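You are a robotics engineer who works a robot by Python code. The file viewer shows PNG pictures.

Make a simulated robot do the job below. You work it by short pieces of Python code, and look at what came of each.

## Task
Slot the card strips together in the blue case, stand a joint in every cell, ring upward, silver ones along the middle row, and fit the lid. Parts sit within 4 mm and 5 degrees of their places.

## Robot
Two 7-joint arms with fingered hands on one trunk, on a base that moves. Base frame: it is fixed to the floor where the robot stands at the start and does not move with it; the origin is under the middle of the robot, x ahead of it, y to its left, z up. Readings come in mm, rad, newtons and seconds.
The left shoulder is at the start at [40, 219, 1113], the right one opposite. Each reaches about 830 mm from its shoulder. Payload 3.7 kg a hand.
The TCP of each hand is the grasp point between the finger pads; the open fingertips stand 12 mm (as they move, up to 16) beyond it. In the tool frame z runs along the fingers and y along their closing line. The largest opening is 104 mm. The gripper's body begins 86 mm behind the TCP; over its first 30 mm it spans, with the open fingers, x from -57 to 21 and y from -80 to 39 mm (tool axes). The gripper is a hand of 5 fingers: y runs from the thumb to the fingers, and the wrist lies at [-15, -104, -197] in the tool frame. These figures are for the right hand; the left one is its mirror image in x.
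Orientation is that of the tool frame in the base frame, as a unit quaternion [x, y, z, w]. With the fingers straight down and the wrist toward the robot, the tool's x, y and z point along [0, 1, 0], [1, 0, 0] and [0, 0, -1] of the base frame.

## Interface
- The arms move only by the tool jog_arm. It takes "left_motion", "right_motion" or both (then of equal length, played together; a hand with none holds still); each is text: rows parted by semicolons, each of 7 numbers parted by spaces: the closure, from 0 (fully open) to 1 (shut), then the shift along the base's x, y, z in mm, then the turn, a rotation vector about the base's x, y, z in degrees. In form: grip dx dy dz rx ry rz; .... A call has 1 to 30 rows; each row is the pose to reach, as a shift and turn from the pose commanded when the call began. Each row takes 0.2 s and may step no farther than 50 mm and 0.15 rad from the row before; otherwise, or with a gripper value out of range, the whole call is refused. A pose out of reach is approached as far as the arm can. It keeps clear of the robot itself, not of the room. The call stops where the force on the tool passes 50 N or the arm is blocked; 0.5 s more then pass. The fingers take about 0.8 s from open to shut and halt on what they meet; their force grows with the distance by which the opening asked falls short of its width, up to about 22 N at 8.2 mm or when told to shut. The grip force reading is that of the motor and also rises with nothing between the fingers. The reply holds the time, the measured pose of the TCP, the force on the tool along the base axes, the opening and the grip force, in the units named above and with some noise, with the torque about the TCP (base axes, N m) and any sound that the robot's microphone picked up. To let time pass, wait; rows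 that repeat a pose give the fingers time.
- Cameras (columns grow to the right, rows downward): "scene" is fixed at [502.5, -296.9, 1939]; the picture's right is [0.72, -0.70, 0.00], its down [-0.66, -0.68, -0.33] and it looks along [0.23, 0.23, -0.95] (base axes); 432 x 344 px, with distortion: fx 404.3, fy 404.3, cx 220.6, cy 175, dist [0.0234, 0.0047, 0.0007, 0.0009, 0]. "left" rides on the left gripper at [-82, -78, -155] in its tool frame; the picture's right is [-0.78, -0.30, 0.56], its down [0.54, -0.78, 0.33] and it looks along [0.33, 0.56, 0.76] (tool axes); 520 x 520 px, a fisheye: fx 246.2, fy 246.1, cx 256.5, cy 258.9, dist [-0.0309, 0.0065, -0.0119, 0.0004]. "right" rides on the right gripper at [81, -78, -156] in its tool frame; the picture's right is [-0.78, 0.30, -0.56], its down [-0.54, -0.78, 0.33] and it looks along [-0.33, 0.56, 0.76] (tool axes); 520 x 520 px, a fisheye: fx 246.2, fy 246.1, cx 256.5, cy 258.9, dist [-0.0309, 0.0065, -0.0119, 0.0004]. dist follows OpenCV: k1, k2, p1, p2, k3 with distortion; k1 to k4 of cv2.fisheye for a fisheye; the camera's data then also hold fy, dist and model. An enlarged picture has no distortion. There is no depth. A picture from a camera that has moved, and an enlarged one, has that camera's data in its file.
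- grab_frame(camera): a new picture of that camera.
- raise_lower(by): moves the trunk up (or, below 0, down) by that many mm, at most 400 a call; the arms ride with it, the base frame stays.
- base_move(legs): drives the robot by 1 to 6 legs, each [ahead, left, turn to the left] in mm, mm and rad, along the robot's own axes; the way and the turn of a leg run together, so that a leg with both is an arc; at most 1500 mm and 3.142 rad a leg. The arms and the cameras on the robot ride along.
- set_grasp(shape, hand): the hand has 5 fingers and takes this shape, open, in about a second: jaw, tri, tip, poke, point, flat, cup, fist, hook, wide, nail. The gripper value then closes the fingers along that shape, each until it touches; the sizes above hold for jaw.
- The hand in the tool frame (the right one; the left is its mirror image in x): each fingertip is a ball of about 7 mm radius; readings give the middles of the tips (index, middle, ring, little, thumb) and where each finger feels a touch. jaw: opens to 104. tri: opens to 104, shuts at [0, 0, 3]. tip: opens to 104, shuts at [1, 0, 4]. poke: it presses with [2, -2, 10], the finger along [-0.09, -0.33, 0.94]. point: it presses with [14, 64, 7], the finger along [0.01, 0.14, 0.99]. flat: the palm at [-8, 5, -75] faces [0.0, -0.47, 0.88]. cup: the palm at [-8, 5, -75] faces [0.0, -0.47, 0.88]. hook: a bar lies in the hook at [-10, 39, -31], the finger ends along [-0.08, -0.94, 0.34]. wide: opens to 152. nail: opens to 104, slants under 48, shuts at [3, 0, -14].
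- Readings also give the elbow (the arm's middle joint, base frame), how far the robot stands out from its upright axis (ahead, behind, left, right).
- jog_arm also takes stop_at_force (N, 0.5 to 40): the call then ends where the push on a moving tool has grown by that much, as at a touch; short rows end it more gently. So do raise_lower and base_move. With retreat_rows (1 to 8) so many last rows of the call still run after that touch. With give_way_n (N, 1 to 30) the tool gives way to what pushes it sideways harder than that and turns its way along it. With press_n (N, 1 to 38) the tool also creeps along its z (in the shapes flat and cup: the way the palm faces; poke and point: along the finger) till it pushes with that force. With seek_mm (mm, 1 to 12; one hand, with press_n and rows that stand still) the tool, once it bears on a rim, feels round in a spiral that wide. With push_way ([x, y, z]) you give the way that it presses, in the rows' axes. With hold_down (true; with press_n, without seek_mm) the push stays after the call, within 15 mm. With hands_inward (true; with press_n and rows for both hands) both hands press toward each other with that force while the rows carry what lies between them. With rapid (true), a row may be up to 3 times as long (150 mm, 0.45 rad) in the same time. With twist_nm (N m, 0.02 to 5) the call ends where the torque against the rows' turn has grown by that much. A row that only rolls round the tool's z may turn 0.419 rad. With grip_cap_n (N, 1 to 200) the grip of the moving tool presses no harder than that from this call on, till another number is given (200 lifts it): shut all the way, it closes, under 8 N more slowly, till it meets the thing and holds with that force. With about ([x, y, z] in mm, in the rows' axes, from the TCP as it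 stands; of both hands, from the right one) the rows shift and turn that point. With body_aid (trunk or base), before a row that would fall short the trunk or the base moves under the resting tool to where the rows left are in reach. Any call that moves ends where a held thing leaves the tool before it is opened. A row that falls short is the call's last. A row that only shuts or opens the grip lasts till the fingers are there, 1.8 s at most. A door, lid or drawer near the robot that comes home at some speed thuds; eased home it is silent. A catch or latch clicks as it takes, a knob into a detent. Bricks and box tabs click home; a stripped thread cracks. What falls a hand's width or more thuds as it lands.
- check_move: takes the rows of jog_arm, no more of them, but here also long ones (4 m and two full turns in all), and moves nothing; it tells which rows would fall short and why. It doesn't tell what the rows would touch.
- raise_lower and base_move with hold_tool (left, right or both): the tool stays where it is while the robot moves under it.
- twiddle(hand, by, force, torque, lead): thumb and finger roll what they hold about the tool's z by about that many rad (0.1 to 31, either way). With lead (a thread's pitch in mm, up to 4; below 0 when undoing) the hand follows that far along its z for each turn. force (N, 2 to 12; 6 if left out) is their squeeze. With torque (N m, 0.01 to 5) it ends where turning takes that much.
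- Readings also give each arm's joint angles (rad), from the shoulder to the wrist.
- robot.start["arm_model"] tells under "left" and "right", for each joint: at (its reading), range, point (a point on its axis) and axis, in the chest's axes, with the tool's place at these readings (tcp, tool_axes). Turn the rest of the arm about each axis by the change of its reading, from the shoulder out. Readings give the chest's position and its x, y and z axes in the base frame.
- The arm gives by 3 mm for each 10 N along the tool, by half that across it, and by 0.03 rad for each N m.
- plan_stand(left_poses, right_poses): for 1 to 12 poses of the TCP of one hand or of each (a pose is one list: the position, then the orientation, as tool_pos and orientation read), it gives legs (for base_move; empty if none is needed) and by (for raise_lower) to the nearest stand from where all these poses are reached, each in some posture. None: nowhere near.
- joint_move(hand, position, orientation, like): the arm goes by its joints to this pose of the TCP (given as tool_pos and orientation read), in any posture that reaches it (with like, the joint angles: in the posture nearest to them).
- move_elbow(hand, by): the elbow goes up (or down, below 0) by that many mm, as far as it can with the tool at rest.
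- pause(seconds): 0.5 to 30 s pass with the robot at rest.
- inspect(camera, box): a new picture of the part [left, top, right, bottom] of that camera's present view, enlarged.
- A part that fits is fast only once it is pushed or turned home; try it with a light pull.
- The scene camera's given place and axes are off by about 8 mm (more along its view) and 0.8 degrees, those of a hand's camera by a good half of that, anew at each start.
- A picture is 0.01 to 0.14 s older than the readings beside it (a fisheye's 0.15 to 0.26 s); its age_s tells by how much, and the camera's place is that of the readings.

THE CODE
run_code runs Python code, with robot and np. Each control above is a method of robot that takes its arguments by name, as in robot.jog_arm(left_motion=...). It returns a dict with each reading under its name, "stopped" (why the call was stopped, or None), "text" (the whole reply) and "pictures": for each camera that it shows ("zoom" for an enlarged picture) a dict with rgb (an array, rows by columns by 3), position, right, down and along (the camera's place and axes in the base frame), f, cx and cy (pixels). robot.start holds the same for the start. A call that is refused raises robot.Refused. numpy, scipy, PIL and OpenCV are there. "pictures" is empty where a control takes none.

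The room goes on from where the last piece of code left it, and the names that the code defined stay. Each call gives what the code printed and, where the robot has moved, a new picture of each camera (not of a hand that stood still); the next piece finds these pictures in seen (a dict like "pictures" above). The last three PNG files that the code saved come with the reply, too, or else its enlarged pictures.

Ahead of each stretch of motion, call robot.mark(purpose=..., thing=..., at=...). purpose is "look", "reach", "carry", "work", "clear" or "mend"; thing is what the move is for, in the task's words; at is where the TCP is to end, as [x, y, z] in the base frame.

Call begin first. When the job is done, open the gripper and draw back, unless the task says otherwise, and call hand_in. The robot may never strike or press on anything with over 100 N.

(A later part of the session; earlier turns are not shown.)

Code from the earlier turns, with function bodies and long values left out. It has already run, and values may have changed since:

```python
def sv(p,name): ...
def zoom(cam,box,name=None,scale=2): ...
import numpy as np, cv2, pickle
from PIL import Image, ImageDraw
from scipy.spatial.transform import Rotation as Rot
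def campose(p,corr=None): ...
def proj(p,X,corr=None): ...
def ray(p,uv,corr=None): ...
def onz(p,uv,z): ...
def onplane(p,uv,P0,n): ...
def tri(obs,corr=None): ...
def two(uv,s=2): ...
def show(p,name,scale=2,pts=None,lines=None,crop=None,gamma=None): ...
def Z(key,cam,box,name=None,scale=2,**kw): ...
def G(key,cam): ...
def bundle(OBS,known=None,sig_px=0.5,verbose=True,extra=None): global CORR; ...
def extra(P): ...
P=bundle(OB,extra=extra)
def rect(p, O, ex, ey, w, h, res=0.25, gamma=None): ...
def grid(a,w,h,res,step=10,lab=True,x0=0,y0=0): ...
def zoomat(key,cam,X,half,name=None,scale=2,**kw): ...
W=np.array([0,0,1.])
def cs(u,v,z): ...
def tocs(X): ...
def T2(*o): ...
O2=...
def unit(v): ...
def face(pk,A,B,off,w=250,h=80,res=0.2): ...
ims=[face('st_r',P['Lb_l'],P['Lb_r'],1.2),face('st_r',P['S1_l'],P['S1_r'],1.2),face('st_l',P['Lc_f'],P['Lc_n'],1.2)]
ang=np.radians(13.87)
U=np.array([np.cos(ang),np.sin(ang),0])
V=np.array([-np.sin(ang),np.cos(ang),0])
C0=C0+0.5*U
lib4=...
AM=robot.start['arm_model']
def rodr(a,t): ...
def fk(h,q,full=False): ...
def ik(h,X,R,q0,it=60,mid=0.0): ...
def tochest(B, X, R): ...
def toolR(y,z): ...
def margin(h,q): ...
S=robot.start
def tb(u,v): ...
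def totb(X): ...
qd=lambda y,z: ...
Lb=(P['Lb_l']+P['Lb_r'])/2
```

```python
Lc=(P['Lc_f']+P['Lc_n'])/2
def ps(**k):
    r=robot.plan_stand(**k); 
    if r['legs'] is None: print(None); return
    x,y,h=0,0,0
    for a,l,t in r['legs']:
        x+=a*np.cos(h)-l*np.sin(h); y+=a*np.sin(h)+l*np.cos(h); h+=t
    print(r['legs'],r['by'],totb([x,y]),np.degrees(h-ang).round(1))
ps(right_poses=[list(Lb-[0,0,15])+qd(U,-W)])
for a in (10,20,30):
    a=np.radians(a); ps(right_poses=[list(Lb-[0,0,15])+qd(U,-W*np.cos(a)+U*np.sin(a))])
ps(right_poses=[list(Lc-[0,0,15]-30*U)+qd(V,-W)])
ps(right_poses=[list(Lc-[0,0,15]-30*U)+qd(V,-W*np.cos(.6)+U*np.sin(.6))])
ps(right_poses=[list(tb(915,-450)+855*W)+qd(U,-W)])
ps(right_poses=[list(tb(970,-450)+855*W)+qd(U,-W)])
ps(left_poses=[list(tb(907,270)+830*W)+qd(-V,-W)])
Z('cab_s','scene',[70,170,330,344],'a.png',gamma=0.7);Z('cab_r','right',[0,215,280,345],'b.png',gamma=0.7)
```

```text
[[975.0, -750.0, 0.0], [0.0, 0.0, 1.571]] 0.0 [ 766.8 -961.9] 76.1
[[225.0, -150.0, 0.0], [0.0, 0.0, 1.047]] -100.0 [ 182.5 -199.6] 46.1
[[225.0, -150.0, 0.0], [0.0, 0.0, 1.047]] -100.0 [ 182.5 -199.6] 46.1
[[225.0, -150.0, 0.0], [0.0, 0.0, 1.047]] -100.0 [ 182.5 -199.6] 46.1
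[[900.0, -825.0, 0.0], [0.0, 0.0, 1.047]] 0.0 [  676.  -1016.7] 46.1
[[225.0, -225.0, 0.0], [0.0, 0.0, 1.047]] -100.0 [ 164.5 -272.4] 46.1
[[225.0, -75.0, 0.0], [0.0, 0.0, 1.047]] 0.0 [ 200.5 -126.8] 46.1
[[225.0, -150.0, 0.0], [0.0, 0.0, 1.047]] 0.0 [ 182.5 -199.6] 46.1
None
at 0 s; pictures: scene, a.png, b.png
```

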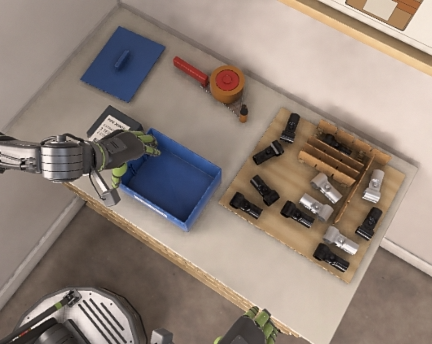

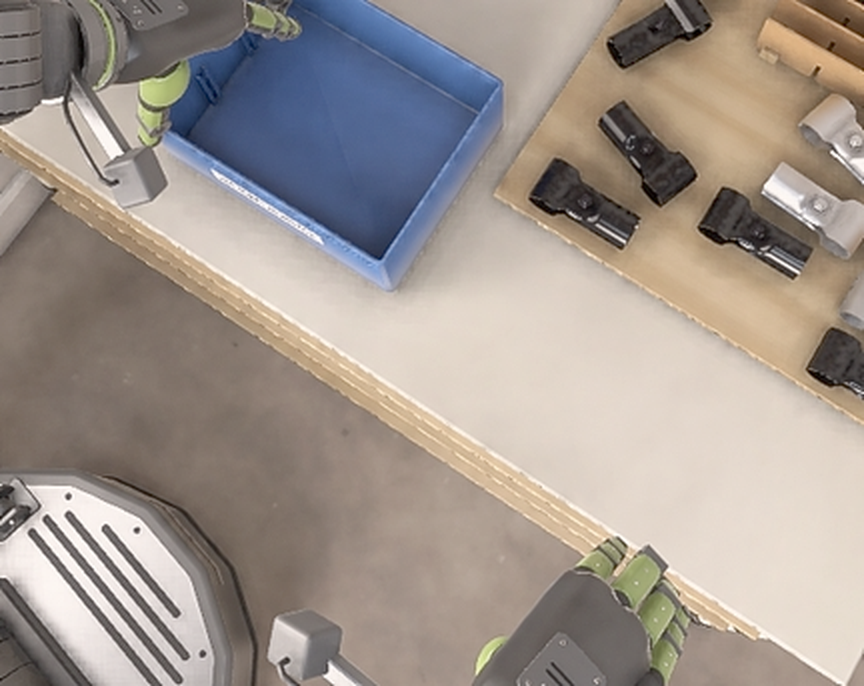

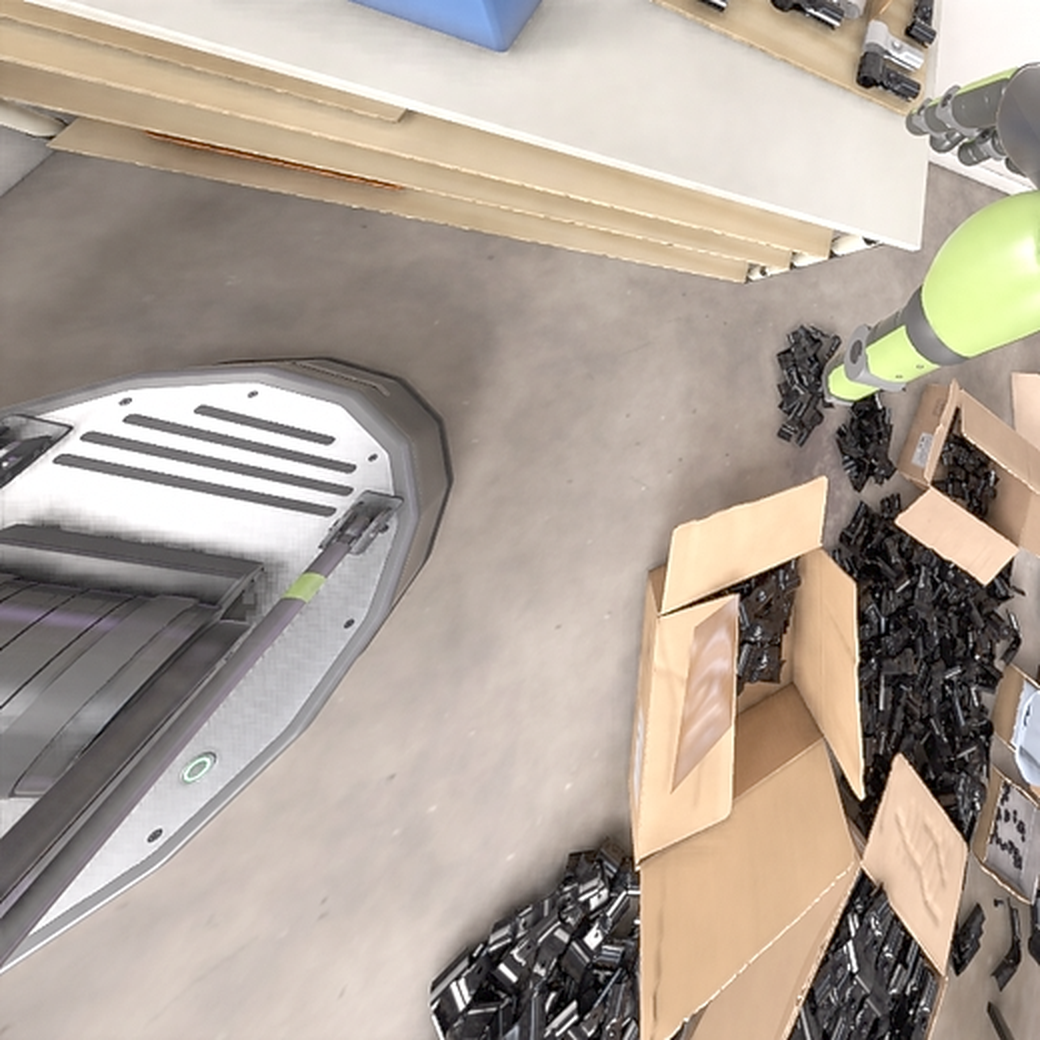

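```python
print('base verts')
for a,b in [((446,419),(238,583)),((397,378),(219,549)),((326,359),(178,508)),((453,480),(257,641))]:
    print(T2(('cab_r',a),('cab_s',b)))
for z in (40,100): print(z,[onz('cab_r',two(uv),z)[:2] for uv in [(220,362),(326,359),(397,378),(446,419),(453,480),(432,556)]])
print('deck',[onz('cab_r',two(uv),245)[:2] for uv in [(397,607),(297,740),(160,870),(0,968)]])
print('left side',[onz('t3',two(uv),245)[:2] for uv in [(703,780),(720,870),(775,960),(840,1035)]])
print('boxes')
for z in (0,200): print(z,[totb(onz('cab_r',two(uv),z)) for uv in [(650,572),(630,800),(640,1030),(430,995),(570,855),(780,360),(780,440),(672,527)]])
print('shelf', T2(('cab_r',(746,281)),('cab_s',(697,620))), T2(('cab_r',(50,147)),('cab_s',(52,200))))
print('corner',totb(T2(('cab_r',(920,249)),('cab_s',(845,686)))[0]))
print([totb(onz('cab_r',two(uv),802)) for uv in [(10,12),(400,112),(919,247)]])
print([totb(onz('cab_s',two(uv),802)) for uv in [(10,132),(300,340),(600,525)]])
for z in (50,150,250):print(z,[totb(onz('cab_r',two(uv),z)) for uv in [(50,147),(400,217),(746,281)]],[totb(onz('cab_s',two(uv),z)) for uv in [(52,200),(300,377),(580,550)]])
```

```text
base verts
(array([ 433.5, -252.9, 1363.9]), [26.1, 26.1])
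(array([ 191.8,   42.8, -392.2]), [9.2, 9.2])
(array([245.8,  62.6,  31.7]), [2.1, 2.1])
(array([ 377.6, -242.8, 1078.7]), [17.2, 17.2])
40 [array([205.3, 162.1]), array([245.,  60.]), array([247.9, -41.5]), array([ 212.8, -147.1]), array([ 137.1, -218.2]), array([  41.3, -262.2])]
100 [array([216.3, 141. ]), array([254.1,  43.9]), array([256.8, -52.6]), array([ 223.4, -152.9]), array([ 151.4, -220.5]), array([  60.4, -262.3])]
deck [array([  55., -263.]), array([ -59.1, -255.7]), array([-146.8, -218.8]), array([-197.5, -157.7])]
left side [array([178.2, 189.9]), array([ 27.4, 255.6]), array([-94.7, 232.9]), array([-172.3,  185.3])]
boxes
0 [array([ -91.3, -630.1]), array([-406.3, -705.1]), array([-669.4, -814. ]), array([-532.3, -489.5]), array([-446.5, -628.1]), array([ 321. , -814.3]), array([ 139.7, -858.8]), array([ -20.4, -649.7])]
200 [array([ -20.6, -586.8]), array([-285.3, -649.9]), array([-506.3, -741.4]), array([-391.2, -468.7]), array([-319. , -585.2]), array([ 325.8, -741.6]), array([ 173.5, -779. ]), array([  39. , -603.3])]
shelf (array([ 650.5, -526.6,    6.5]), [1.4, 1.4]) (array([391.9, 505.5,  76. ]), [1.3, 1.3])
corner [ 485.5 -681.6]
[array([477.4, -15.5]), array([ 480.5, -181.5]), array([ 487.3, -679. ])]
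[array([495.5, 151.5]), array([ 481. , -170.8]), array([ 487.2, -459.8])]
50 [array([503.7, 414.1]), array([497.2,  20.9]), array([ 498.8, -657.2])] [array([504.2, 407.6]), array([486.7, -41. ]), array([ 497.6, -486.3])]
150 [array([491. , 349.7]), array([485.1, -10.7]), array([ 486.5, -632.5])] [array([499.1, 364.2]), array([482.6, -60.6]), array([ 492.9, -482.3])]
250 [array([478.3, 285.3]), array([472.9, -42.4]), array([ 474.2, -607.7])] [array([494.1, 320.8]), array([478.5, -80.2]), array([ 488.2, -478.3])]
at 0 s; pictures: none, as the robot has not moved
```

```python
robot.mark(purpose='reach',thing='card strips',at=[float(x) for x in Lc-[0,0,12]-30*U])
r=robot.set_grasp(shape='tri',hand='right'); print(r['right_fingertips'],r['right_opening'])
r=robot.set_grasp(shape='tip',hand='left'); print(r['left_fingertips'],r['left_opening'])
print(r['text'])
print(robot.check_move(right_motion='0 100 0 0 0 0 0; 0 600 0 0 0 0 0')['text'])
Z('hl_s','scene',[85,118,175,208],'a.png',gamma=0.8);Z('hl_l','left',[140,190,320,400],'b.png',gamma=0.8);Z('hr_r','right',[200,190,380,400],'c.png',gamma=0.8)
ST=r
```

```text
[[8.9, 57.8, 2.4], [-9.1, 59.2, 4.4], [-24.5, -8.0, -52.0], [-37.5, -8.7, -54.9], [0.8, -59.0, 1.4]] 102.3
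[[-0.3, 58.5, 3.4], [8.2, -4.0, -43.2], [25.1, -8.2, -50.2], [36.0, -9.1, -55.2], [0.6, -58.4, 2.3]] 103.4
time: 1.8
left_tool_pos: [585.2, 63.6, 1082.0]
left_orientation: [0.706, 0.708, 0.001, -0.001]
left_wrist_force: [-0.2, -0.2, 0.7]
left_moment: [0.03, 0.01, 0.02]
left_opening: 103.4
left_grasp_force: 0.0
left_shape: tip
left_fingertips: [[-0.3, 58.5, 3.4], [8.2, -4.0, -43.2], [25.1, -8.2, -50.2], [36.0, -9.1, -55.2], [0.6, -58.4, 2.3]]
left_joint angles: [1.623, 0.307, -1.08, 1.408, 0.962, -1.724, 0.909]
left_elbow: [345.8, 296.7, 1136.6]
right_tool_pos: [501.1, -344.1, 1099.8]
right_orientation: [0.708, 0.707, 0.0, -0.002]
right_wrist_force: [0.4, 0.0, -0.3]
right_moment: [-0.03, -0.01, 0.01]
right_opening: 102.3
right_grasp_force: 0.1
right_shape: tri
right_fingertips: [[8.9, 57.8, 2.4], [-9.1, 59.2, 4.4], [-24.7, -6.8, -54.7], [-36.1, -8.1, -61.5], [-0.4, -60.5, 2.3]]
right_joint angles: [-0.295, 2.276, 0.412, 1.737, -1.199, 0.908, -2.635]
right_elbow: [120.1, -453.6, 1310.0]
trunk travel left (down, up): [-350.0, 121.0]
robot x, y, heading: [1.2, -3.1, -0.006]
stands out: [653.0, 373.0, 374.0, 534.0]
chest position: [1.7, -2.5, 1112.2]
chest axes: [[1.0, 0.0, -0.002], [0.0, 1.0, 0.0012], [0.002, -0.0012, 1.0]]
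right hand would fall short: row 2 (row 2: joint 1, 2, 7 at its end (1 is at the shoulder); short by 419.0 mm and 0.0 rad; no clear posture reaches the last pose from here; it does with the base 450.0 mm ahead and 0.0 to the left; with body_aid the robot looks for a place from which the rows are in reach)
right fingertips at the last pose, as now bent (base frame): [[1159.0, -333.0, 1099.0], [1160.0, -351.0, 1098.0], [1094.0, -367.0, 1157.0], [1093.0, -378.0, 1163.0], [1041.0, -342.0, 1100.0]]
at 2 s; pictures: scene, a.png, b.png, c.png
```

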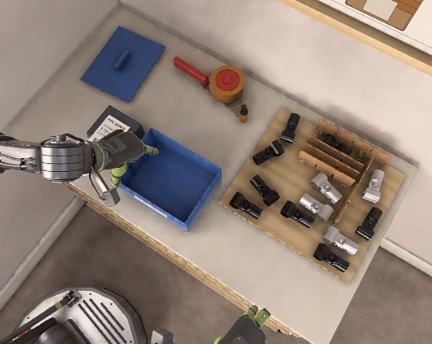

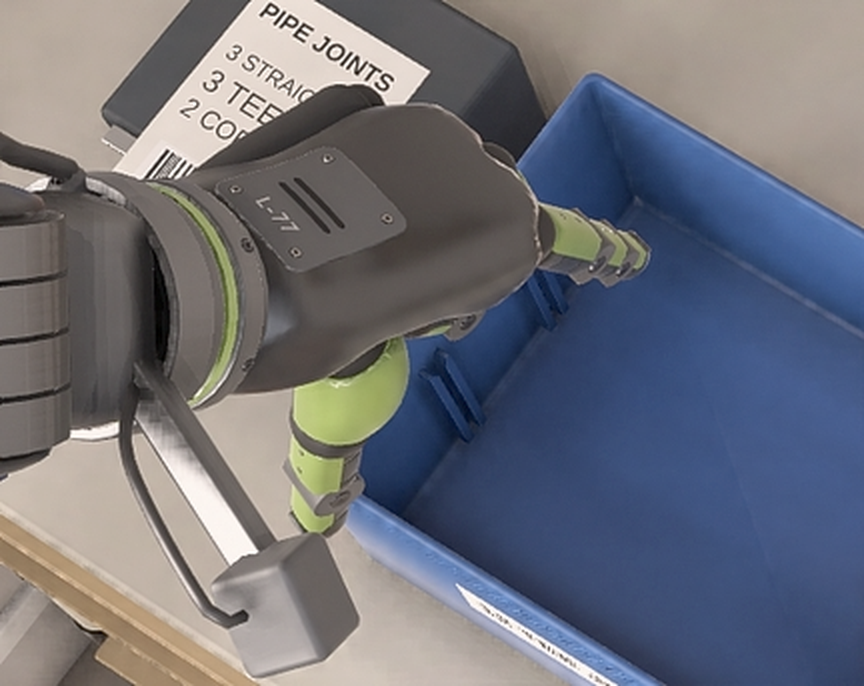

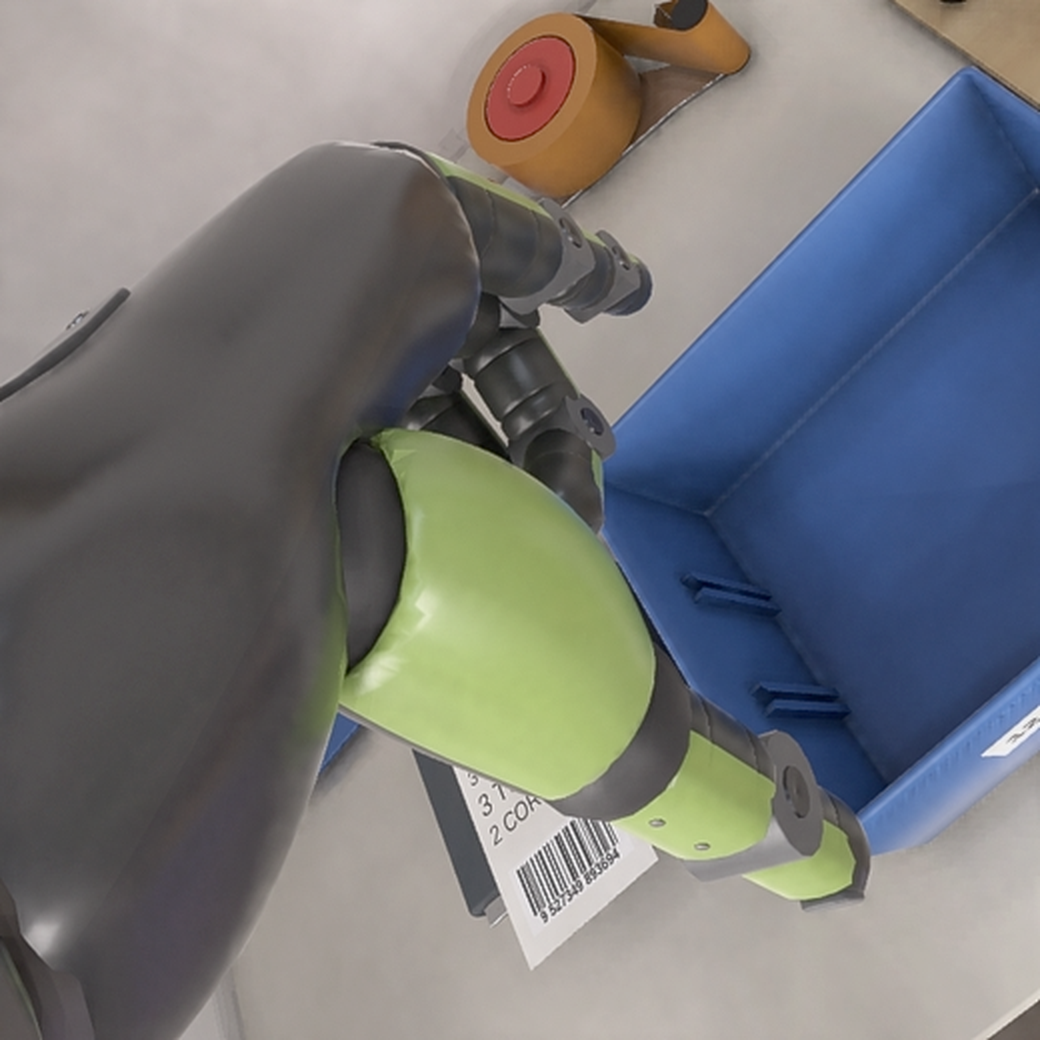

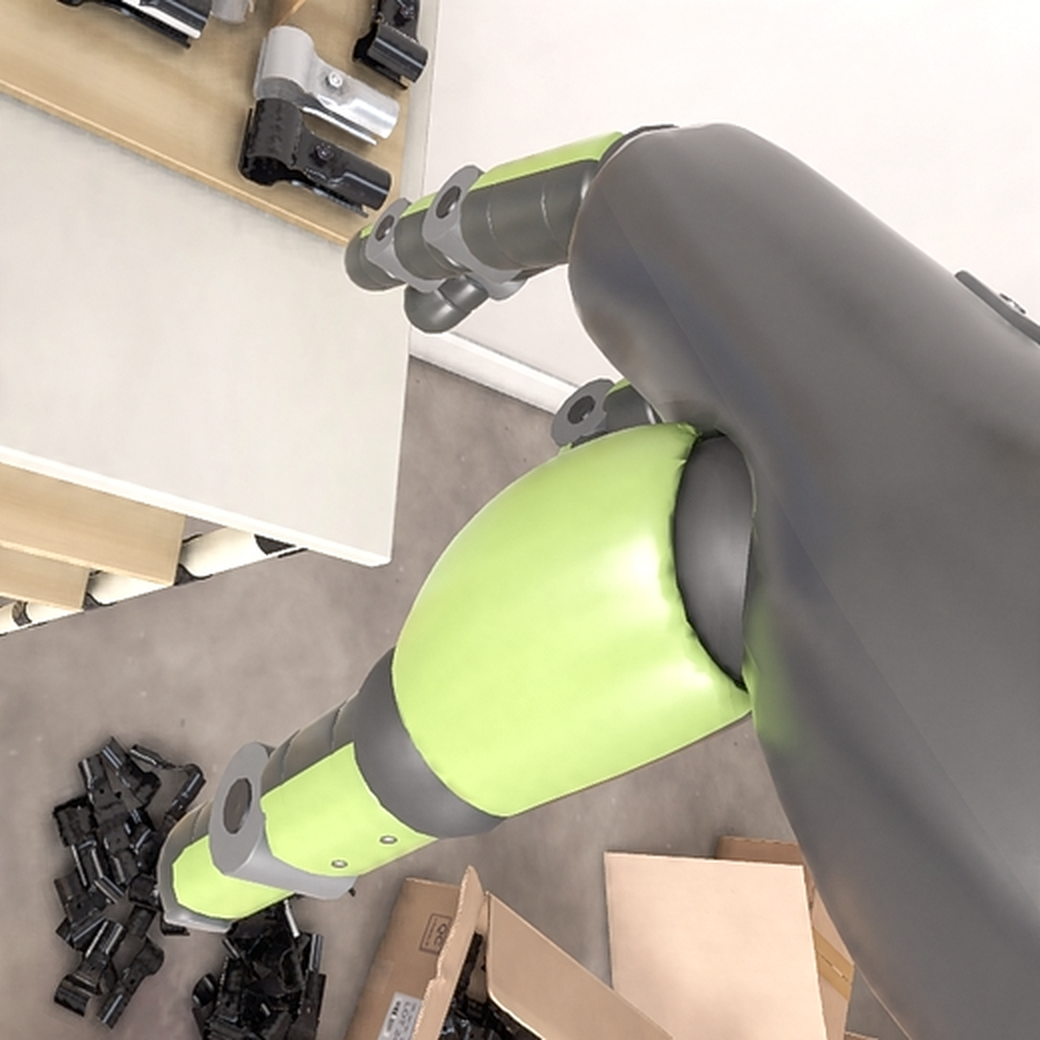

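```python
def pose(r,h): return np.array(r[h+'_tool_pos'],float),Rot.from_quat(r[h+'_orientation']).as_matrix()
Xl,Rl=pose(ST,'left')
for n,a,b in [('DIP',(622,270),(619,258)),('PIP',(598,267),(570,230)),('thIP',(341,497),(796,792)),('midPIP/DIP',(463,326),(591,420)),('scr1',(297,473),(702,846)),('scr2',(298,455),(657,823)),('tip',(640,260),(632,289))]:
    X,e=T2(('hl_s',a),('hl_l',b)); print(n,Rl.T@(X-Xl),e)
tips=np.array(ST['left_fingertips'])@Rl.T+Xl
def circ(c,r,R=np.eye(3)):
    t=np.linspace(0,2*np.pi,17); out=[]
    for i,j in ((0,1),(1,2),(0,2)):
        out.append(c+r*(np.cos(t)[:,None]*R[:,i]+np.sin(t)[:,None]*R[:,j]))
    return out
L=sum([circ(t,7) for t in tips],[])
show('hl_s','a.png',lines=L,gamma=0.8);show('hl_l','b.png',lines=L,gamma=0.8)
Xr,Rr=pose(ST,'right');tips=np.array(ST['right_fingertips'])@Rr.T+Xr
show('hr_r','c.png',lines=sum([circ(t,7) for t in tips],[]),gamma=0.8)
```

```text
DIP [-14.3  47.9 -13.9] [0.1, 0.1]
PIP [-18.6  39.7 -37.8] [0.1, 0.1]
thIP [-14.8 -56.3 -22.1] [0.2, 0.2]
midPIP/DIP [-10.7   0.3 -42.8] [2.7, 2.7]
scr1 [ -9.3 -60.7 -41.6] [0.9, 0.9]
scr2 [ -8.8 -57.4 -49.1] [0.9, 0.9]
tip [-4.8 57.9  9.8] [0.9, 0.9]
at 2 s; pictures: a.png, b.png, c.png
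```

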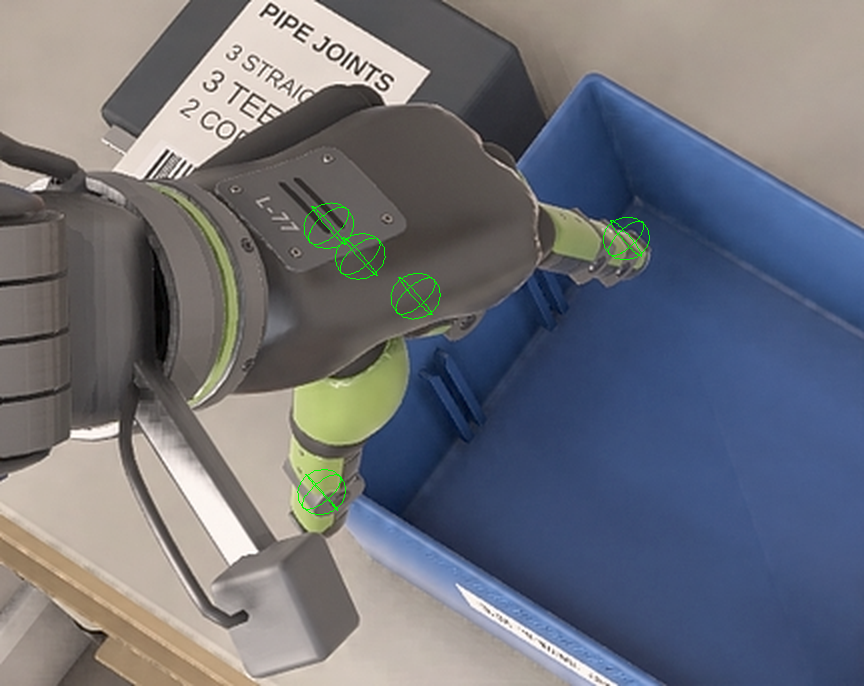

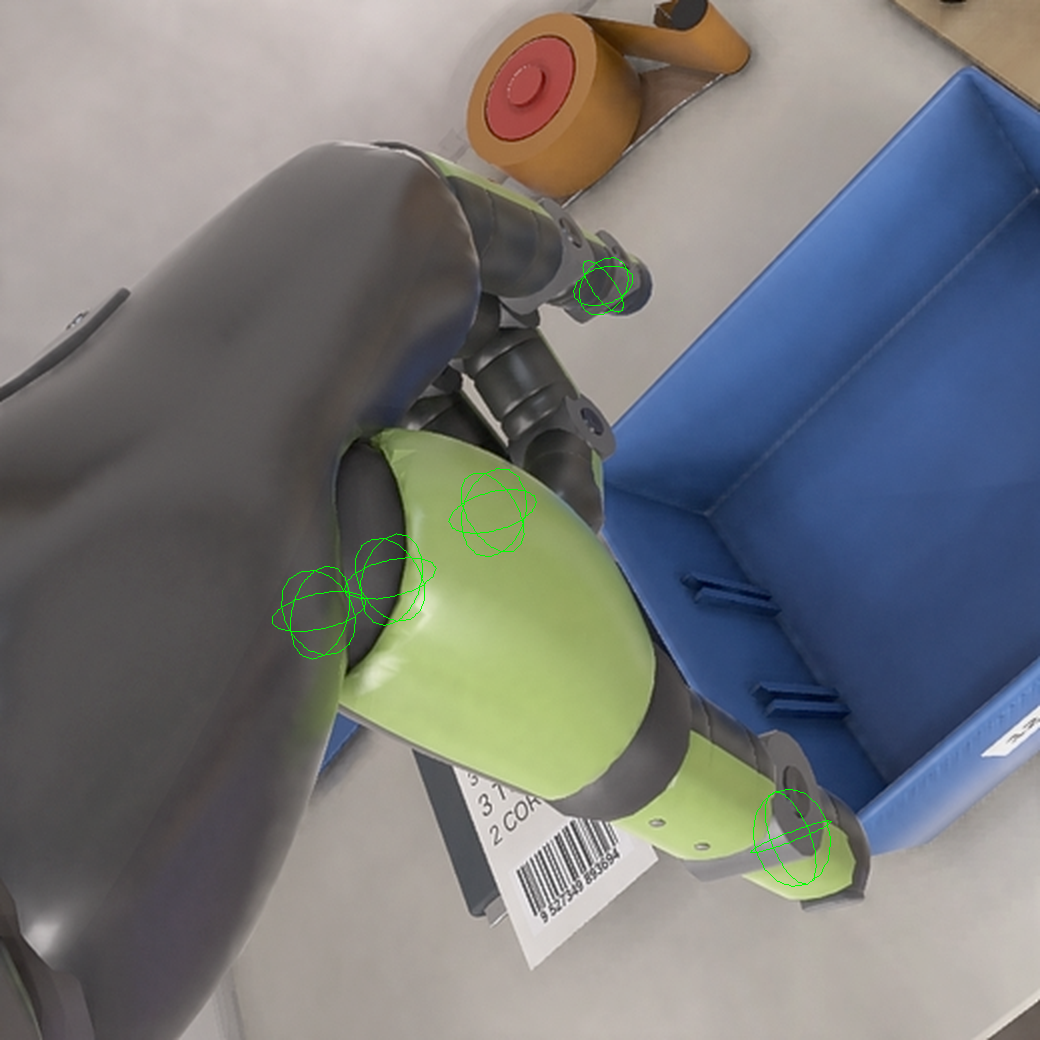

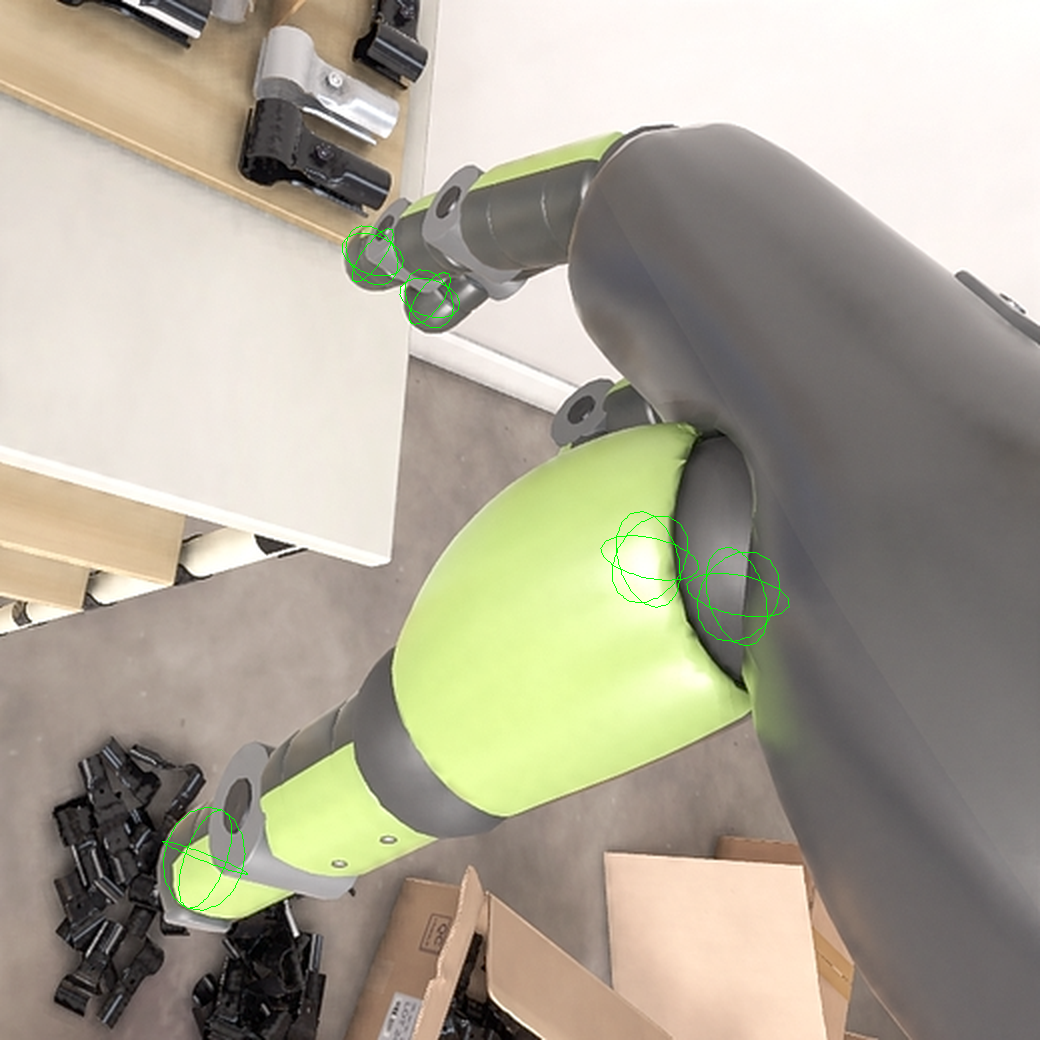

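```python
def dirv(a): a=np.radians(a); return np.cos(a)*U+np.sin(a)*V
def topR(a,lean=0,pitch=0):
    # closing line at angle a from U; lean: hand body toward tool +x; pitch: body toward tool -y
    R=toolR(dirv(a),-W)
    return R@rodr([0,1,0],-np.radians(lean))@rodr([1,0,0],-np.radians(pitch))
print(topR(0,20)@[0,0,-1], topR(0,0,20)@[0,0,-1], topR(0)[:,0])
poses={'Lc':(tb(880,-550)+860*W,topR(90)),'Lb':(tb(1032,-464)+860*W,topR(0)),'S1':(tb(915,-453)+860*W,topR(0)),
'putL_n':(cs(-27,0,857),topR(0)),'putL_f':(cs(27,0,857),topR(0)),'putS_l':(cs(0,55,857),topR(90)),'putS_r':(cs(0,-55,857),topR(90)),
'J1':(tb(706,-284)+828*W,topR(0)),'J2':(tb(761,-363)+828*W,topR(-17)),'J3':(tb(905,-302)+828*W,topR(62)),'J4':(tb(956,-311)+828*W,topR(101,20)),
'J8':(tb(1010,-418)+828*W,topR(-6)),'J9':(tb(920,-602)+828*W,topR(99,20)),'J10':(tb(812,-632)+828*W,topR(88,20)),'J12':(tb(699,-553)+828*W,topR(0)),
'c_nr0':(cs(-56,-84,888),topR(0)),'c_fl0':(cs(56,84,888),topR(0)),'c_nl90':(cs(-56,84,888),topR(90)),'c_nr-90':(cs(-56,-84,888),topR(-90)),'c_nr180':(cs(-56,-84,888),topR(179))}
def track(h,B,q,X1,R1,n=12):
    X0,R0=fk(h,q); X1,R1=tochest(B,X1,R1); rv=Rot.from_matrix(R1@R0.T).as_rotvec(); worst=0
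    for s in np.linspace(0,1,n+1)[1:]:
        q,e=ik(h,X0+s*(X1-X0),Rot.from_rotvec(s*rv).as_matrix()@R0,q,it=20,mid=0.15); worst=max(worst,e)
    return q,e,worst
def elb(h,B,q):
    p=fk(h,q,True)[2][3]; return rodr([0,0,1],B[2])@p+[B[0],B[1],B[3]]
b=tb(190,-280); B=(b[0],b[1],ang+np.radians(45),1112)
np.set_printoptions(precision=2)
for q0 in (np.array(ST['right_joint angles']), np.array([1.2,0.8,0.9,1.4,-0.6,-1.5,-0.6])):
    print('start',q0)
    qm,_,_=track('right',B,q0,tb(800,-300)+950*W,topR(45))
    for k,(X,R) in poses.items():
        q,e,w=track('right',B,qm,X,R); E=elb('right',B,q)
        print(k,q,round(e,1),round(w,1),'m',margin('right',q).min().round(2),'elbow',totb(E).round(),E[2].round())
```

```text
[-0.1  0.3  0.9] [-0.3 -0.1  0.9] [-0.2  1.   0. ]
start [-0.29  2.28  0.41  1.74 -1.2   0.91 -2.63]
Lc [-0.95  2.03 -0.68  0.75 -2.46 -1.45 -2.23] 0.0 117.8 m 0.2 elbow [ 656. -531.] 1176.0
Lb [-1.01  1.96  0.29  0.92 -1.19  0.54 -2.7 ] 0.0 0.0 m 0.14 elbow [ 659. -530.] 1165.0
S1 [-0.12  1.95 -0.51  1.63 -1.91  0.54 -1.93] 0.0 0.0 m 0.62 elbow [ 602. -597.] 1219.0
putL_n [-1.13  2.55  0.88  2.18 -2.    1.39 -0.75] 28.8 28.8 m 0.02 elbow [ 665. -347.] 1217.0
putL_f [-1.13  2.55  0.82  2.04 -2.01  1.34 -0.86] 7.8 7.8 m 0.02 elbow [ 665. -347.] 1216.0
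putS_l [-1.04  2.45  0.62  1.88 -1.54  0.29 -2.82] 0.0 0.0 m 0.11 elbow [ 666. -385.] 1227.0
putS_r [-0.75  2.2   0.28  2.14 -1.58  0.22 -2.95] 0.0 0.0 m 0.05 elbow [ 651. -484.] 1242.0
J1 [-0.74  2.08  0.18  2.36 -2.42  1.19 -0.9 ] 0.0 0.0 m 0.15 elbow [ 651. -516.] 1216.0
J2 [-0.14  1.66 -0.26  2.23 -2.39  1.39 -1.19] 0.0 0.0 m 0.28 elbow [ 610. -615.] 1135.0
J3 [-0.41  1.84 -0.04  1.5  -1.67  0.36 -2.98] 181.4 181.4 m 0.02 elbow [ 623. -587.] 1181.0
J4 [-1.13  2.22 -0.    0.95 -2.64 -0.86 -2.31] 0.8 59.1 m 0.02 elbow [ 678. -459.] 1177.0
J8 [-1.01  2.09  0.14  1.1  -1.43  0.46 -2.14] 0.0 0.0 m 0.14 elbow [ 668. -497.] 1181.0
J9 [-1.13  1.74 -0.04  0.52 -2.84 -1.36 -2.5 ] 4.5 52.5 m 0.02 elbow [ 631. -589.] 1117.0
J10 [-0.06  1.99 -1.42  1.28 -2.42 -1.06 -2.84] 0.0 44.8 m 0.16 elbow [ 587. -611.] 1225.0
J12 [ 1.19  2.36 -1.83  2.29 -2.47  0.62 -1.88] 0.0 0.0 m 0.21 elbow [ 398. -715.] 1187.0
c_nr0 [-0.94  2.55  0.77  2.47 -1.94  1.46 -0.55] 0.0 0.2 m 0.02 elbow [ 649. -364.] 1261.0
c_fl0 [-1.13  2.55  0.93  1.83 -1.94  1.23 -1.08] 56.5 56.5 m 0.02 elbow [ 664. -347.] 1218.0
c_nl90 [-1.01  2.55  0.73  1.97 -1.75  0.39 -2.45] 0.0 0.0 m 0.02 elbow [ 655. -359.] 1246.0
c_nr-90 [-1.13  2.55  0.95  1.95 -1.1   1.67  0.36] 18.9 18.9 m 0.02 elbow [ 664. -346.] 1218.0
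c_nr180 [-0.72  2.55 -0.02  1.96 -2.84 -0.91 -2.79] 87.4 87.4 m 0.02 elbow [ 629. -401.] 1298.0
start [ 1.2  0.8  0.9  1.4 -0.6 -1.5 -0.6]
Lc [ 1.75  0.92  2.03  0.75 -1.66 -1.73 -2.38] 0.0 0.0 m 0.28 elbow [ 681. -470.] 1137.0
Lb [ 1.38  0.47  1.54  0.92 -0.97 -1.04 -0.71] 0.0 0.0 m 0.87 elbow [ 675. -330.] 1064.0
S1 [ 1.5   0.14  1.69  1.63 -0.91 -1.15 -1.16] 0.0 0.0 m 0.55 elbow [ 636. -234.] 1090.0
putL_n [ 2.2  -0.38  2.55  2.11 -1.21 -0.74 -1.08] 177.2 177.2 m 0.02 elbow [ 471. -154.] 1277.0
putL_f [ 2.17 -0.38  2.55  1.92 -1.44 -0.57 -0.78] 135.5 135.5 m 0.02 elbow [ 475. -150.] 1268.0
putS_l [ 2.08 -0.38  2.55  1.79 -1.31 -1.17 -2.19] 41.9 41.9 m 0.02 elbow [ 484. -141.] 1245.0
putS_r [ 2.13 -0.38  2.45  2.14 -1.24 -1.25 -2.51] 0.0 0.0 m 0.02 elbow [ 480. -147.] 1260.0
J1 [ 2.07 -0.38  2.51  2.36 -0.38 -0.65 -1.86] 0.0 0.0 m 0.02 elbow [ 485. -141.] 1244.0
J2 [ 1.84 -0.31  2.17  2.23 -0.7  -0.67 -1.32] 0.0 0.0 m 0.09 elbow [ 524. -138.] 1183.0
J3 [ 1.52  0.15  1.81  1.32 -0.95 -1.5  -1.87] 0.0 0.0 m 0.51 elbow [ 637. -235.] 1094.0
J4 [ 1.38  0.35  1.66  0.95 -0.75 -1.67 -2.41] 0.0 0.0 m 0.34 elbow [ 663. -295.] 1056.0
J8 [ 1.31  0.27  1.54  1.1  -0.97 -0.99 -0.59] 0.0 0.0 m 0.67 elbow [ 650. -276.] 1038.0
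J9 [ 1.32  1.11  2.06  0.42 -1.14 -1.72 -2.62] 0.0 0.0 m 0.29 elbow [ 661. -530.] 1074.0
J10 [ 1.37  0.86  1.86  1.28 -1.04 -1.98 -2.98] 0.0 0.0 m 0.02 elbow [ 682. -455.] 1069.0
J12 [ 1.68  0.41  1.95  2.29 -0.77 -1.47 -2.08] 0.0 0.0 m 0.22 elbow [ 672. -309.] 1139.0
c_nr0 [ 2.4  -0.38  2.55  2.49 -0.96 -0.77 -1.51] 136.8 136.8 m 0.02 elbow [ 446. -180.] 1322.0
c_fl0 [ 2.03 -0.38  2.55  1.2  -2.49 -0.82  0.44] 132.4 132.4 m 0.02 elbow [ 489. -137.] 1231.0
c_nl90 [ 2.11 -0.38  2.55  1.76 -1.37 -1.32 -2.09] 105.4 105.4 m 0.02 elbow [ 481. -145.] 1254.0
c_nr-90 [ 2.12 -0.38  2.55  1.63 -2.71 -1.36  1.88] 142.8 142.8 m 0.02 elbow [ 480. -146.] 1257.0
c_nr180 [ 2.14 -0.38  2.55  1.68 -2.24 -1.56 -2.98] 53.7 53.7 m 0.02 elbow [ 479. -147.] 1260.0
at 2 s; pictures: none, as the robot has not moved
```

```python
lib5=r'''
GEO={}
for h in ('left','right'):
    x,r,pts,axs=fk(h,np.zeros(7),True); GEO[h]=dict(S=pts[1],E=pts[3],Wr=pts[5],X=x,R=r,sg=1 if h=='left' else -1)
def wrap(a): return (a+np.pi)%(2*np.pi)-np.pi
def iksw(h,X,R,sw):
    # chest frame; sw (array): elbow swivel, 0 = down, +90 deg = outward. returns q[n,4,7], ok[n,4], elbow[n,3]
    g=GEO[h]; s=g['sg']; Rw=R@g['R'].T; Wp=X-Rw@(g['X']-g['Wr']); d=Wp-g['S']; L=np.linalg.norm(d)
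    a=g['E']-g['S']; b=g['Wr']-g['E']; a=a*[1,0,1]; b=b*[1,0,1]; la,lb=np.linalg.norm(a),np.linalg.norm(b)
    c=(L*L-la*la-lb*lb)/(2*la*lb)
    if abs(c)>1: return None
    q4=np.arccos(c)+(np.arctan2(a[0],-a[2])-np.arctan2(b[0],-b[2]))
    R4=rodr([0,-1,0],q4); w=a+R4@b; w/=np.linalg.norm(w); e=a-w*(a@w); eo=np.linalg.norm(e); e/=eo
    F0=np.stack([w,e,np.cross(w,e)],1); n=d/L; dn=np.array([0,0,-1.])+n*n[2]; dn/=np.linalg.norm(dn); out=s*np.cross(n,dn)
    sw=np.atleast_1d(sw); E=np.cos(sw)[:,None]*dn+np.sin(sw)[:,None]*out
    F=np.stack([np.tile(n,(len(sw),1)),E,np.cross(n,E)],2); Rs=F@F0.T
    eu=Rot.from_matrix(Rs).as_euler('YXZ'); qa=np.stack([-eu[:,0],s*eu[:,1],s*eu[:,2]],1)
    qb=np.stack([qa[:,0]+np.pi,np.pi-qa[:,1],qa[:,2]+np.pi],1)
    Rr=np.transpose(Rs@R4,(0,2,1))@Rw
    eu=Rot.from_matrix(Rr).as_euler('ZYZ'); wa=np.stack([s*eu[:,0],-eu[:,1],s*eu[:,2]],1)
    wb=np.stack([wa[:,0]+np.pi,-wa[:,1],wa[:,2]+np.pi],1)
    Q=np.stack([np.concatenate([p,np.full((len(sw),1),q4),w_],1) for p in (qa,qb) for w_ in (wa,wb)],1)
    Q=wrap(Q); lo,hi=np.array(AM[h]['range']).T
    M=np.minimum(Q-lo,hi-Q); M[...,3]=np.minimum(hi[3]-q4,q4-0.13)
    return Q,M.min(-1),g['S']+n*(a@w)+E*eo
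SW=np.radians(np.arange(0,171,10.))
def table(h,B,poses,minz=950):
    for k,(X,R) in poses.items():
        o=iksw(h,*tochest(B,X,R),SW)
        if o is None: print('%8s'%k,'far'); continue
        Q,M,E=o; s=''
        for br in range(4):
            s+=' | '+''.join('.' if m<0.03 else ('_' if E[i,2]+B[3]<minz else str(min(9,int(m*10)))) for i,m in enumerate(M[:,br]))
        print('%8s'%k,s,'q4 %.2f'%Q[0,0,3])
'''
exec(lib5)
import warnings; warnings.filterwarnings('ignore')
x,r=fk('right',ST['right_joint angles']); Q,M,E=iksw('right',x,r,np.radians([120,130,140])); print(Q[:,3],E)
x,r=fk('left',ST['left_joint angles']); Q,M,E=iksw('left',x,r,np.radians([80,90,100])); print(Q[:,0],E)
for hd,v in ((45,-280),(35,-260)):
    b=tb(192,v); B=(b[0],b[1],ang+np.radians(hd),1112); print(hd,v); table('right',B,poses)
```

```text
[[-0.28  2.29  0.4   1.74 -1.18  0.9  -2.64]
 [-0.23  2.41  0.24  1.74 -1.02  0.78 -2.73]
 [-0.2   2.53  0.1   1.74 -0.82  0.67 -2.85]] [[ 115.87 -452.11  200.91]
 [ 110.94 -426.66  229.01]
 [ 109.62 -397.13  253.26]]
[[ 1.75  0.36 -1.28  1.41  1.12 -1.61  0.98]
 [ 1.86  0.38 -1.46  1.41  1.25 -1.5   1.02]
 [ 1.98  0.38 -1.64  1.41  1.38 -1.38  1.05]] [[335.82 313.16  60.12]
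 [326.35 319.09  89.79]
 [315.19 319.76 119.45]]
45 -280
      Lc  | ..001223444....... | ..001223444....... | ...........31....1 | ...........5666543 q4 0.77
      Lb  | 6677788888830..... | ....011223330..... | ............01121. | ............0111.. q4 0.94
      S1  | ______6751.......0 | ...___4551.......0 | ........0388765432 | ........0378765432 q4 1.64
  putL_n  | .........123320... | .........123320... | .................. | .................. q4 2.13
  putL_f  | ........123431.... | ........123431.... | .................. | .................. q4 2.03
  putS_l  | ______66666420.... | ____.....01110.... | .............1.... | .............1.... q4 1.89
  putS_r  | ..____333331...... | ..___............. | ...........13320.. | ............00.0.. q4 2.14
      J1  | _______1111....... | ......_1111....... | ...........11111.. | ...........11111.. q4 2.37
      J2  | _______222........ | ......_222........ | ..........2222221. | ..........2222221. q4 2.24
      J3  | _____7899993...... | _____3333333...... | ............12..21 | ............123321 q4 1.33
      J4  | ___5567887531..... | ___5567888862..... | ................0. | ................0. q4 0.96
      J8  | ____778999941..... | ..._123567741..... | .............01111 | .............01111 q4 1.11
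      J9  | 1222333333320..... | 12223333333333.... | .................. | .................. q4 0.46
     J10  | ..___4320......... | ..___4320......... | ..___23334431...12 | ..___2333444555555 q4 1.29
     J12  | _______0.......... | __..___0.......... | .........011222220 | .........01122...2 q4 2.30
   c_nr0  | ..........0000.... | ..........0000.... | ............0..... | ............0..... q4 2.47
   c_fl0  | _......01234421... | _......01234421... | .................. | .................. q4 1.67
  c_nl90  | ______55555421.... | __..._11233421.... | ............0..... | ............0..... q4 1.97
 c_nr-90  | ..........01210... | ..........01320... | .................. | .................. q4 1.91
 c_nr180  | ......1235531..... | ......1235631..... | ............11.... | ............110... q4 1.85
35 -260
      Lc  | 0011222334431..... | 00112223344430.... | .................. | .................. q4 0.53
      Lb  | 55555555555531.... | .....011122221.... | .................. | .................. q4 0.71
      S1  | _____677895....... | ...__345675....... | ...........2444321 | ...........2444321 q4 1.53
  putL_n  | ........01244210.. | ........01244210.. | .................. | .................. q4 2.06
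  putL_f  | _......01235320... | _......01235320... | .................. | .................. q4 1.94
  putS_l  | ______77777531.... | _____............. | .................. | .................. q4 1.78
  putS_r  | ._____4444431..... | ._____............ | ............120... | ..............0... q4 2.04
      J1  | _______22222...... | .....__22222...... | ............121... | ............121... q4 2.28
      J2  | _______23330...... | _....__23330...... | ...........02321.. | ...........02321.. q4 2.14
      J3  | ____678999852..... | ____444444452..... | ................00 | ...............000 q4 1.18
      J4  | 4455666666431..... | 44556666666641.... | .................. | .................. q4 0.74
      J8  | 77777777777631.... | ...01245566631.... | .................. | .................. q4 0.93
      J9 far
     J10  | .____45420......02 | .____45420......02 | ...._13334531...12 | ...._1333457777665 q4 1.21
     J12  | _______2.........0 | __..___2.........0 | ......_12222222220 | ......_12222220..1 q4 2.24
   c_nr0  | .........011111... | .........011111... | .................. | .................. q4 2.40
   c_fl0  | __...00123454310.. | __....0123454310.. | .................. | .................. q4 1.57
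  c_nl90  | ______666665320... | ___...011222320... | .................. | .................. q4 1.88
 c_nr-90  | ...........110.... | ...........1221... | .................. | .................. q4 1.81
 c_nr180  | ......02345421.... | ......02345521.... | .................. | .................. q4 1.74
at 2 s; pictures: none, as the robot has not moved
```

```python
np.set_printoptions(precision=1)
def arc_leg(r,xy,hd):
    x,y,h=r['robot x, y, heading']; d=rodr([0,0,1],-h)[:2,:2]@(np.array(xy[:2])-[x,y]); t=hd-h
    if abs(t)<1e-3: return [float(d[0]),float(d[1]),float(t)]
    A=np.array([[np.sin(t),-(1-np.cos(t))],[1-np.cos(t),np.sin(t)]])/t; a=np.linalg.solve(A,d); return [float(a[0]),float(a[1]),float(t)]
b=tb(190,-278); B=(b[0],b[1],ang+np.radians(41),1112); table('right',B,poses)
leg=arc_leg(ST,b,B[2]); print(leg)
robot.mark(purpose='reach',thing='long card strip',at=[float(x) for x in tb(880,-550)+860*W])
ST=robot.base_move(legs=[leg]); print(ST['text']); print(totb(ST['robot x, y, heading']),np.degrees(ST['robot x, y, heading'][2]-ang))
```

```text
Lc  | ..0112334453...... | ..0112334454...... | ............0....1 | ............012221 q4 0.70
      Lb  | 7777777777752..... | ....011222332..... | ...............00. | ...............0.. q4 0.85
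      S1  | _____56789........ | ...__34567........ | ..........98764321 | ..........78764321 q4 1.59
  putL_n  | .........123321... | .........123321... | .................. | .................. q4 2.08
  putL_f  | .......01234310... | .......01234310... | .................. | .................. q4 1.97
  putS_l  | ______66666420.... | ____......0000.... | .................. | .................. q4 1.82
  putS_r  | ._____444442...... | .____............. | ............121... | ..............0... q4 2.09
      J1  | _______11111...... | ......_11111...... | ............1110.. | ............1110.. q4 2.32
      J2  | _______2333....... | _....._2333....... | ...........333320. | ...........333320. q4 2.19
      J3  | _____78999841..... | _____43333441..... | .............0..11 | .............01111 q4 1.27
      J4  | 3445667777531..... | 34456677777631.... | .................. | .................. q4 0.87
      J8  | ___7788999952..... | ...0124566752..... | ...............000 | ...............000 q4 1.03
      J9  | 2222222222220..... | 222222222222222... | .................. | .................. q4 0.35
     J10  | ..___4421......... | ..___4421......... | ...__33445531...12 | ...__3344555666665 q4 1.28
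     J12  | _______1.......... | __..___1.......... | .......01122222220 | .......01122220..1 q4 2.28
   c_nr0  | ..........00000... | ..........00000... | .................. | .................. q4 2.42
   c_fl0  | __....011245421... | __....011245421... | .................. | .................. q4 1.60
  c_nl90  | ______66666531.... | __....01223331.... | .................. | .................. q4 1.91
 c_nr-90  | ...........1110... | ...........1221... | .................. | .................. q4 1.84
 c_nr180  | ......12345420.... | ......12345420.... | ............00.... | ............00.... q4 1.78
[125.59630760443144, -323.5175255583824, 0.9636621605692886]
time: 4.8
left_tool_pos: [532.9, 297.5, 1081.4]
left_orientation: [0.297, 0.955, -0.001, 0.0]
left_wrist_force: [-0.4, 0.2, -1.0]
left_moment: [0.03, 0.02, 0.03]
left_opening: 103.9
left_grasp_force: 0.1
left_shape: tip
left_fingertips: [[-2.1, 57.9, 2.0], [9.4, -2.8, -47.3], [24.6, -6.6, -55.1], [35.7, -8.6, -61.1], [-0.7, -60.0, 2.1]]
left_joint angles: [1.623, 0.311, -1.079, 1.41, 0.963, -1.726, 0.911]
left_elbow: [202.1, 237.0, 1138.1]
right_tool_pos: [817.5, -1.1, 1102.3]
right_orientation: [0.298, 0.955, 0.0, 0.0]
right_wrist_force: [1.0, 0.0, -0.1]
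right_moment: [-0.02, -0.06, 0.0]
right_opening: 102.3
right_grasp_force: 0.1
right_shape: tri
right_fingertips: [[8.9, 57.8, 2.4], [-9.1, 59.2, 4.4], [-24.7, -6.8, -54.7], [-36.1, -8.1, -61.5], [-0.4, -60.5, 2.3]]
right_joint angles: [-0.291, 2.278, 0.412, 1.742, -1.201, 0.908, -2.632]
right_elbow: [693.5, -381.1, 1310.1]
trunk travel left (down, up): [-350.0, 121.0]
robot x, y, heading: [252.5, -217.9, 0.968]
stands out: [653.0, 374.0, 376.0, 533.0]
chest position: [253.9, -218.0, 1112.0]
chest axes: [[0.5683, 0.8228, -0.0016], [-0.8228, 0.5683, 0.0003], [0.0011, 0.0012, 1.0]]
[ 192.9 -272.1] 41.59231456866368
at 5 s; pictures: scene, right, left
```

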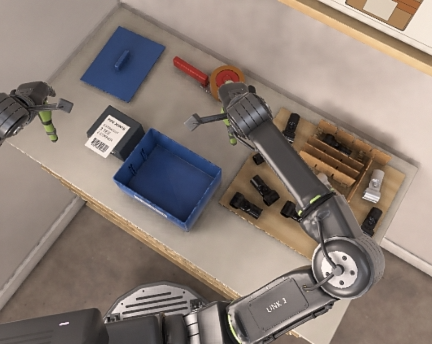

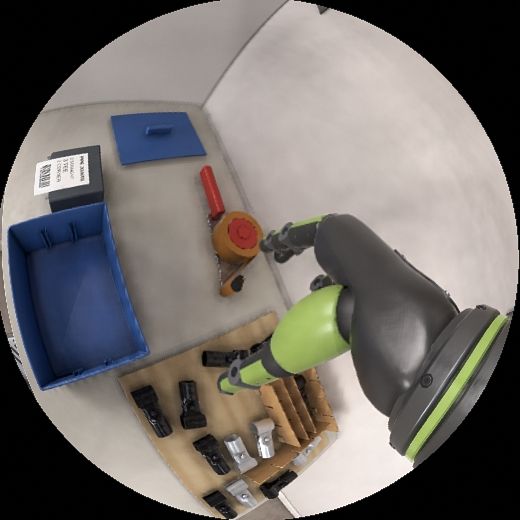

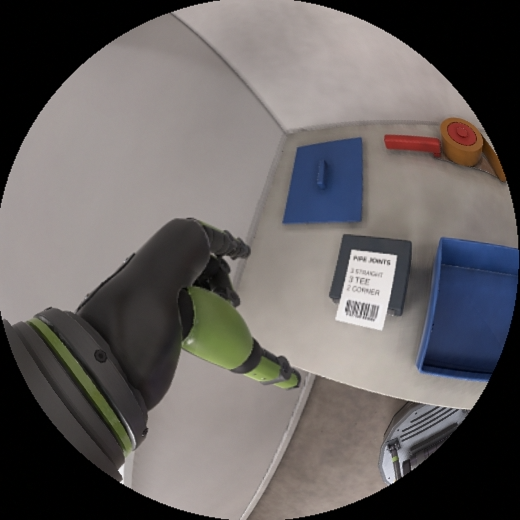

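```python
Z('r1_st','right',[245,375,345,495],'a.png',pts=[P[k] for k in P]);Z('r1_j','right',[105,345,285,490],'b.png',pts=[P[k] for k in P]);Z('r1_lid','right',[100,100,250,250],'c.png',pts=[P[k] for k in P])
Z('r1_lab','right',[25,140,125,260]);Z('l1_lab','left',[325,225,425,335]);Z('l1_lid','left',[275,125,375,230]);Z('s_lab','scene',[80,100,150,165]);Z('l1_case','left',[400,220,520,390]);Z('r1_case','right',[20,300,160,400])
```

```text
at 5 s; pictures: a.png, b.png, c.png
```

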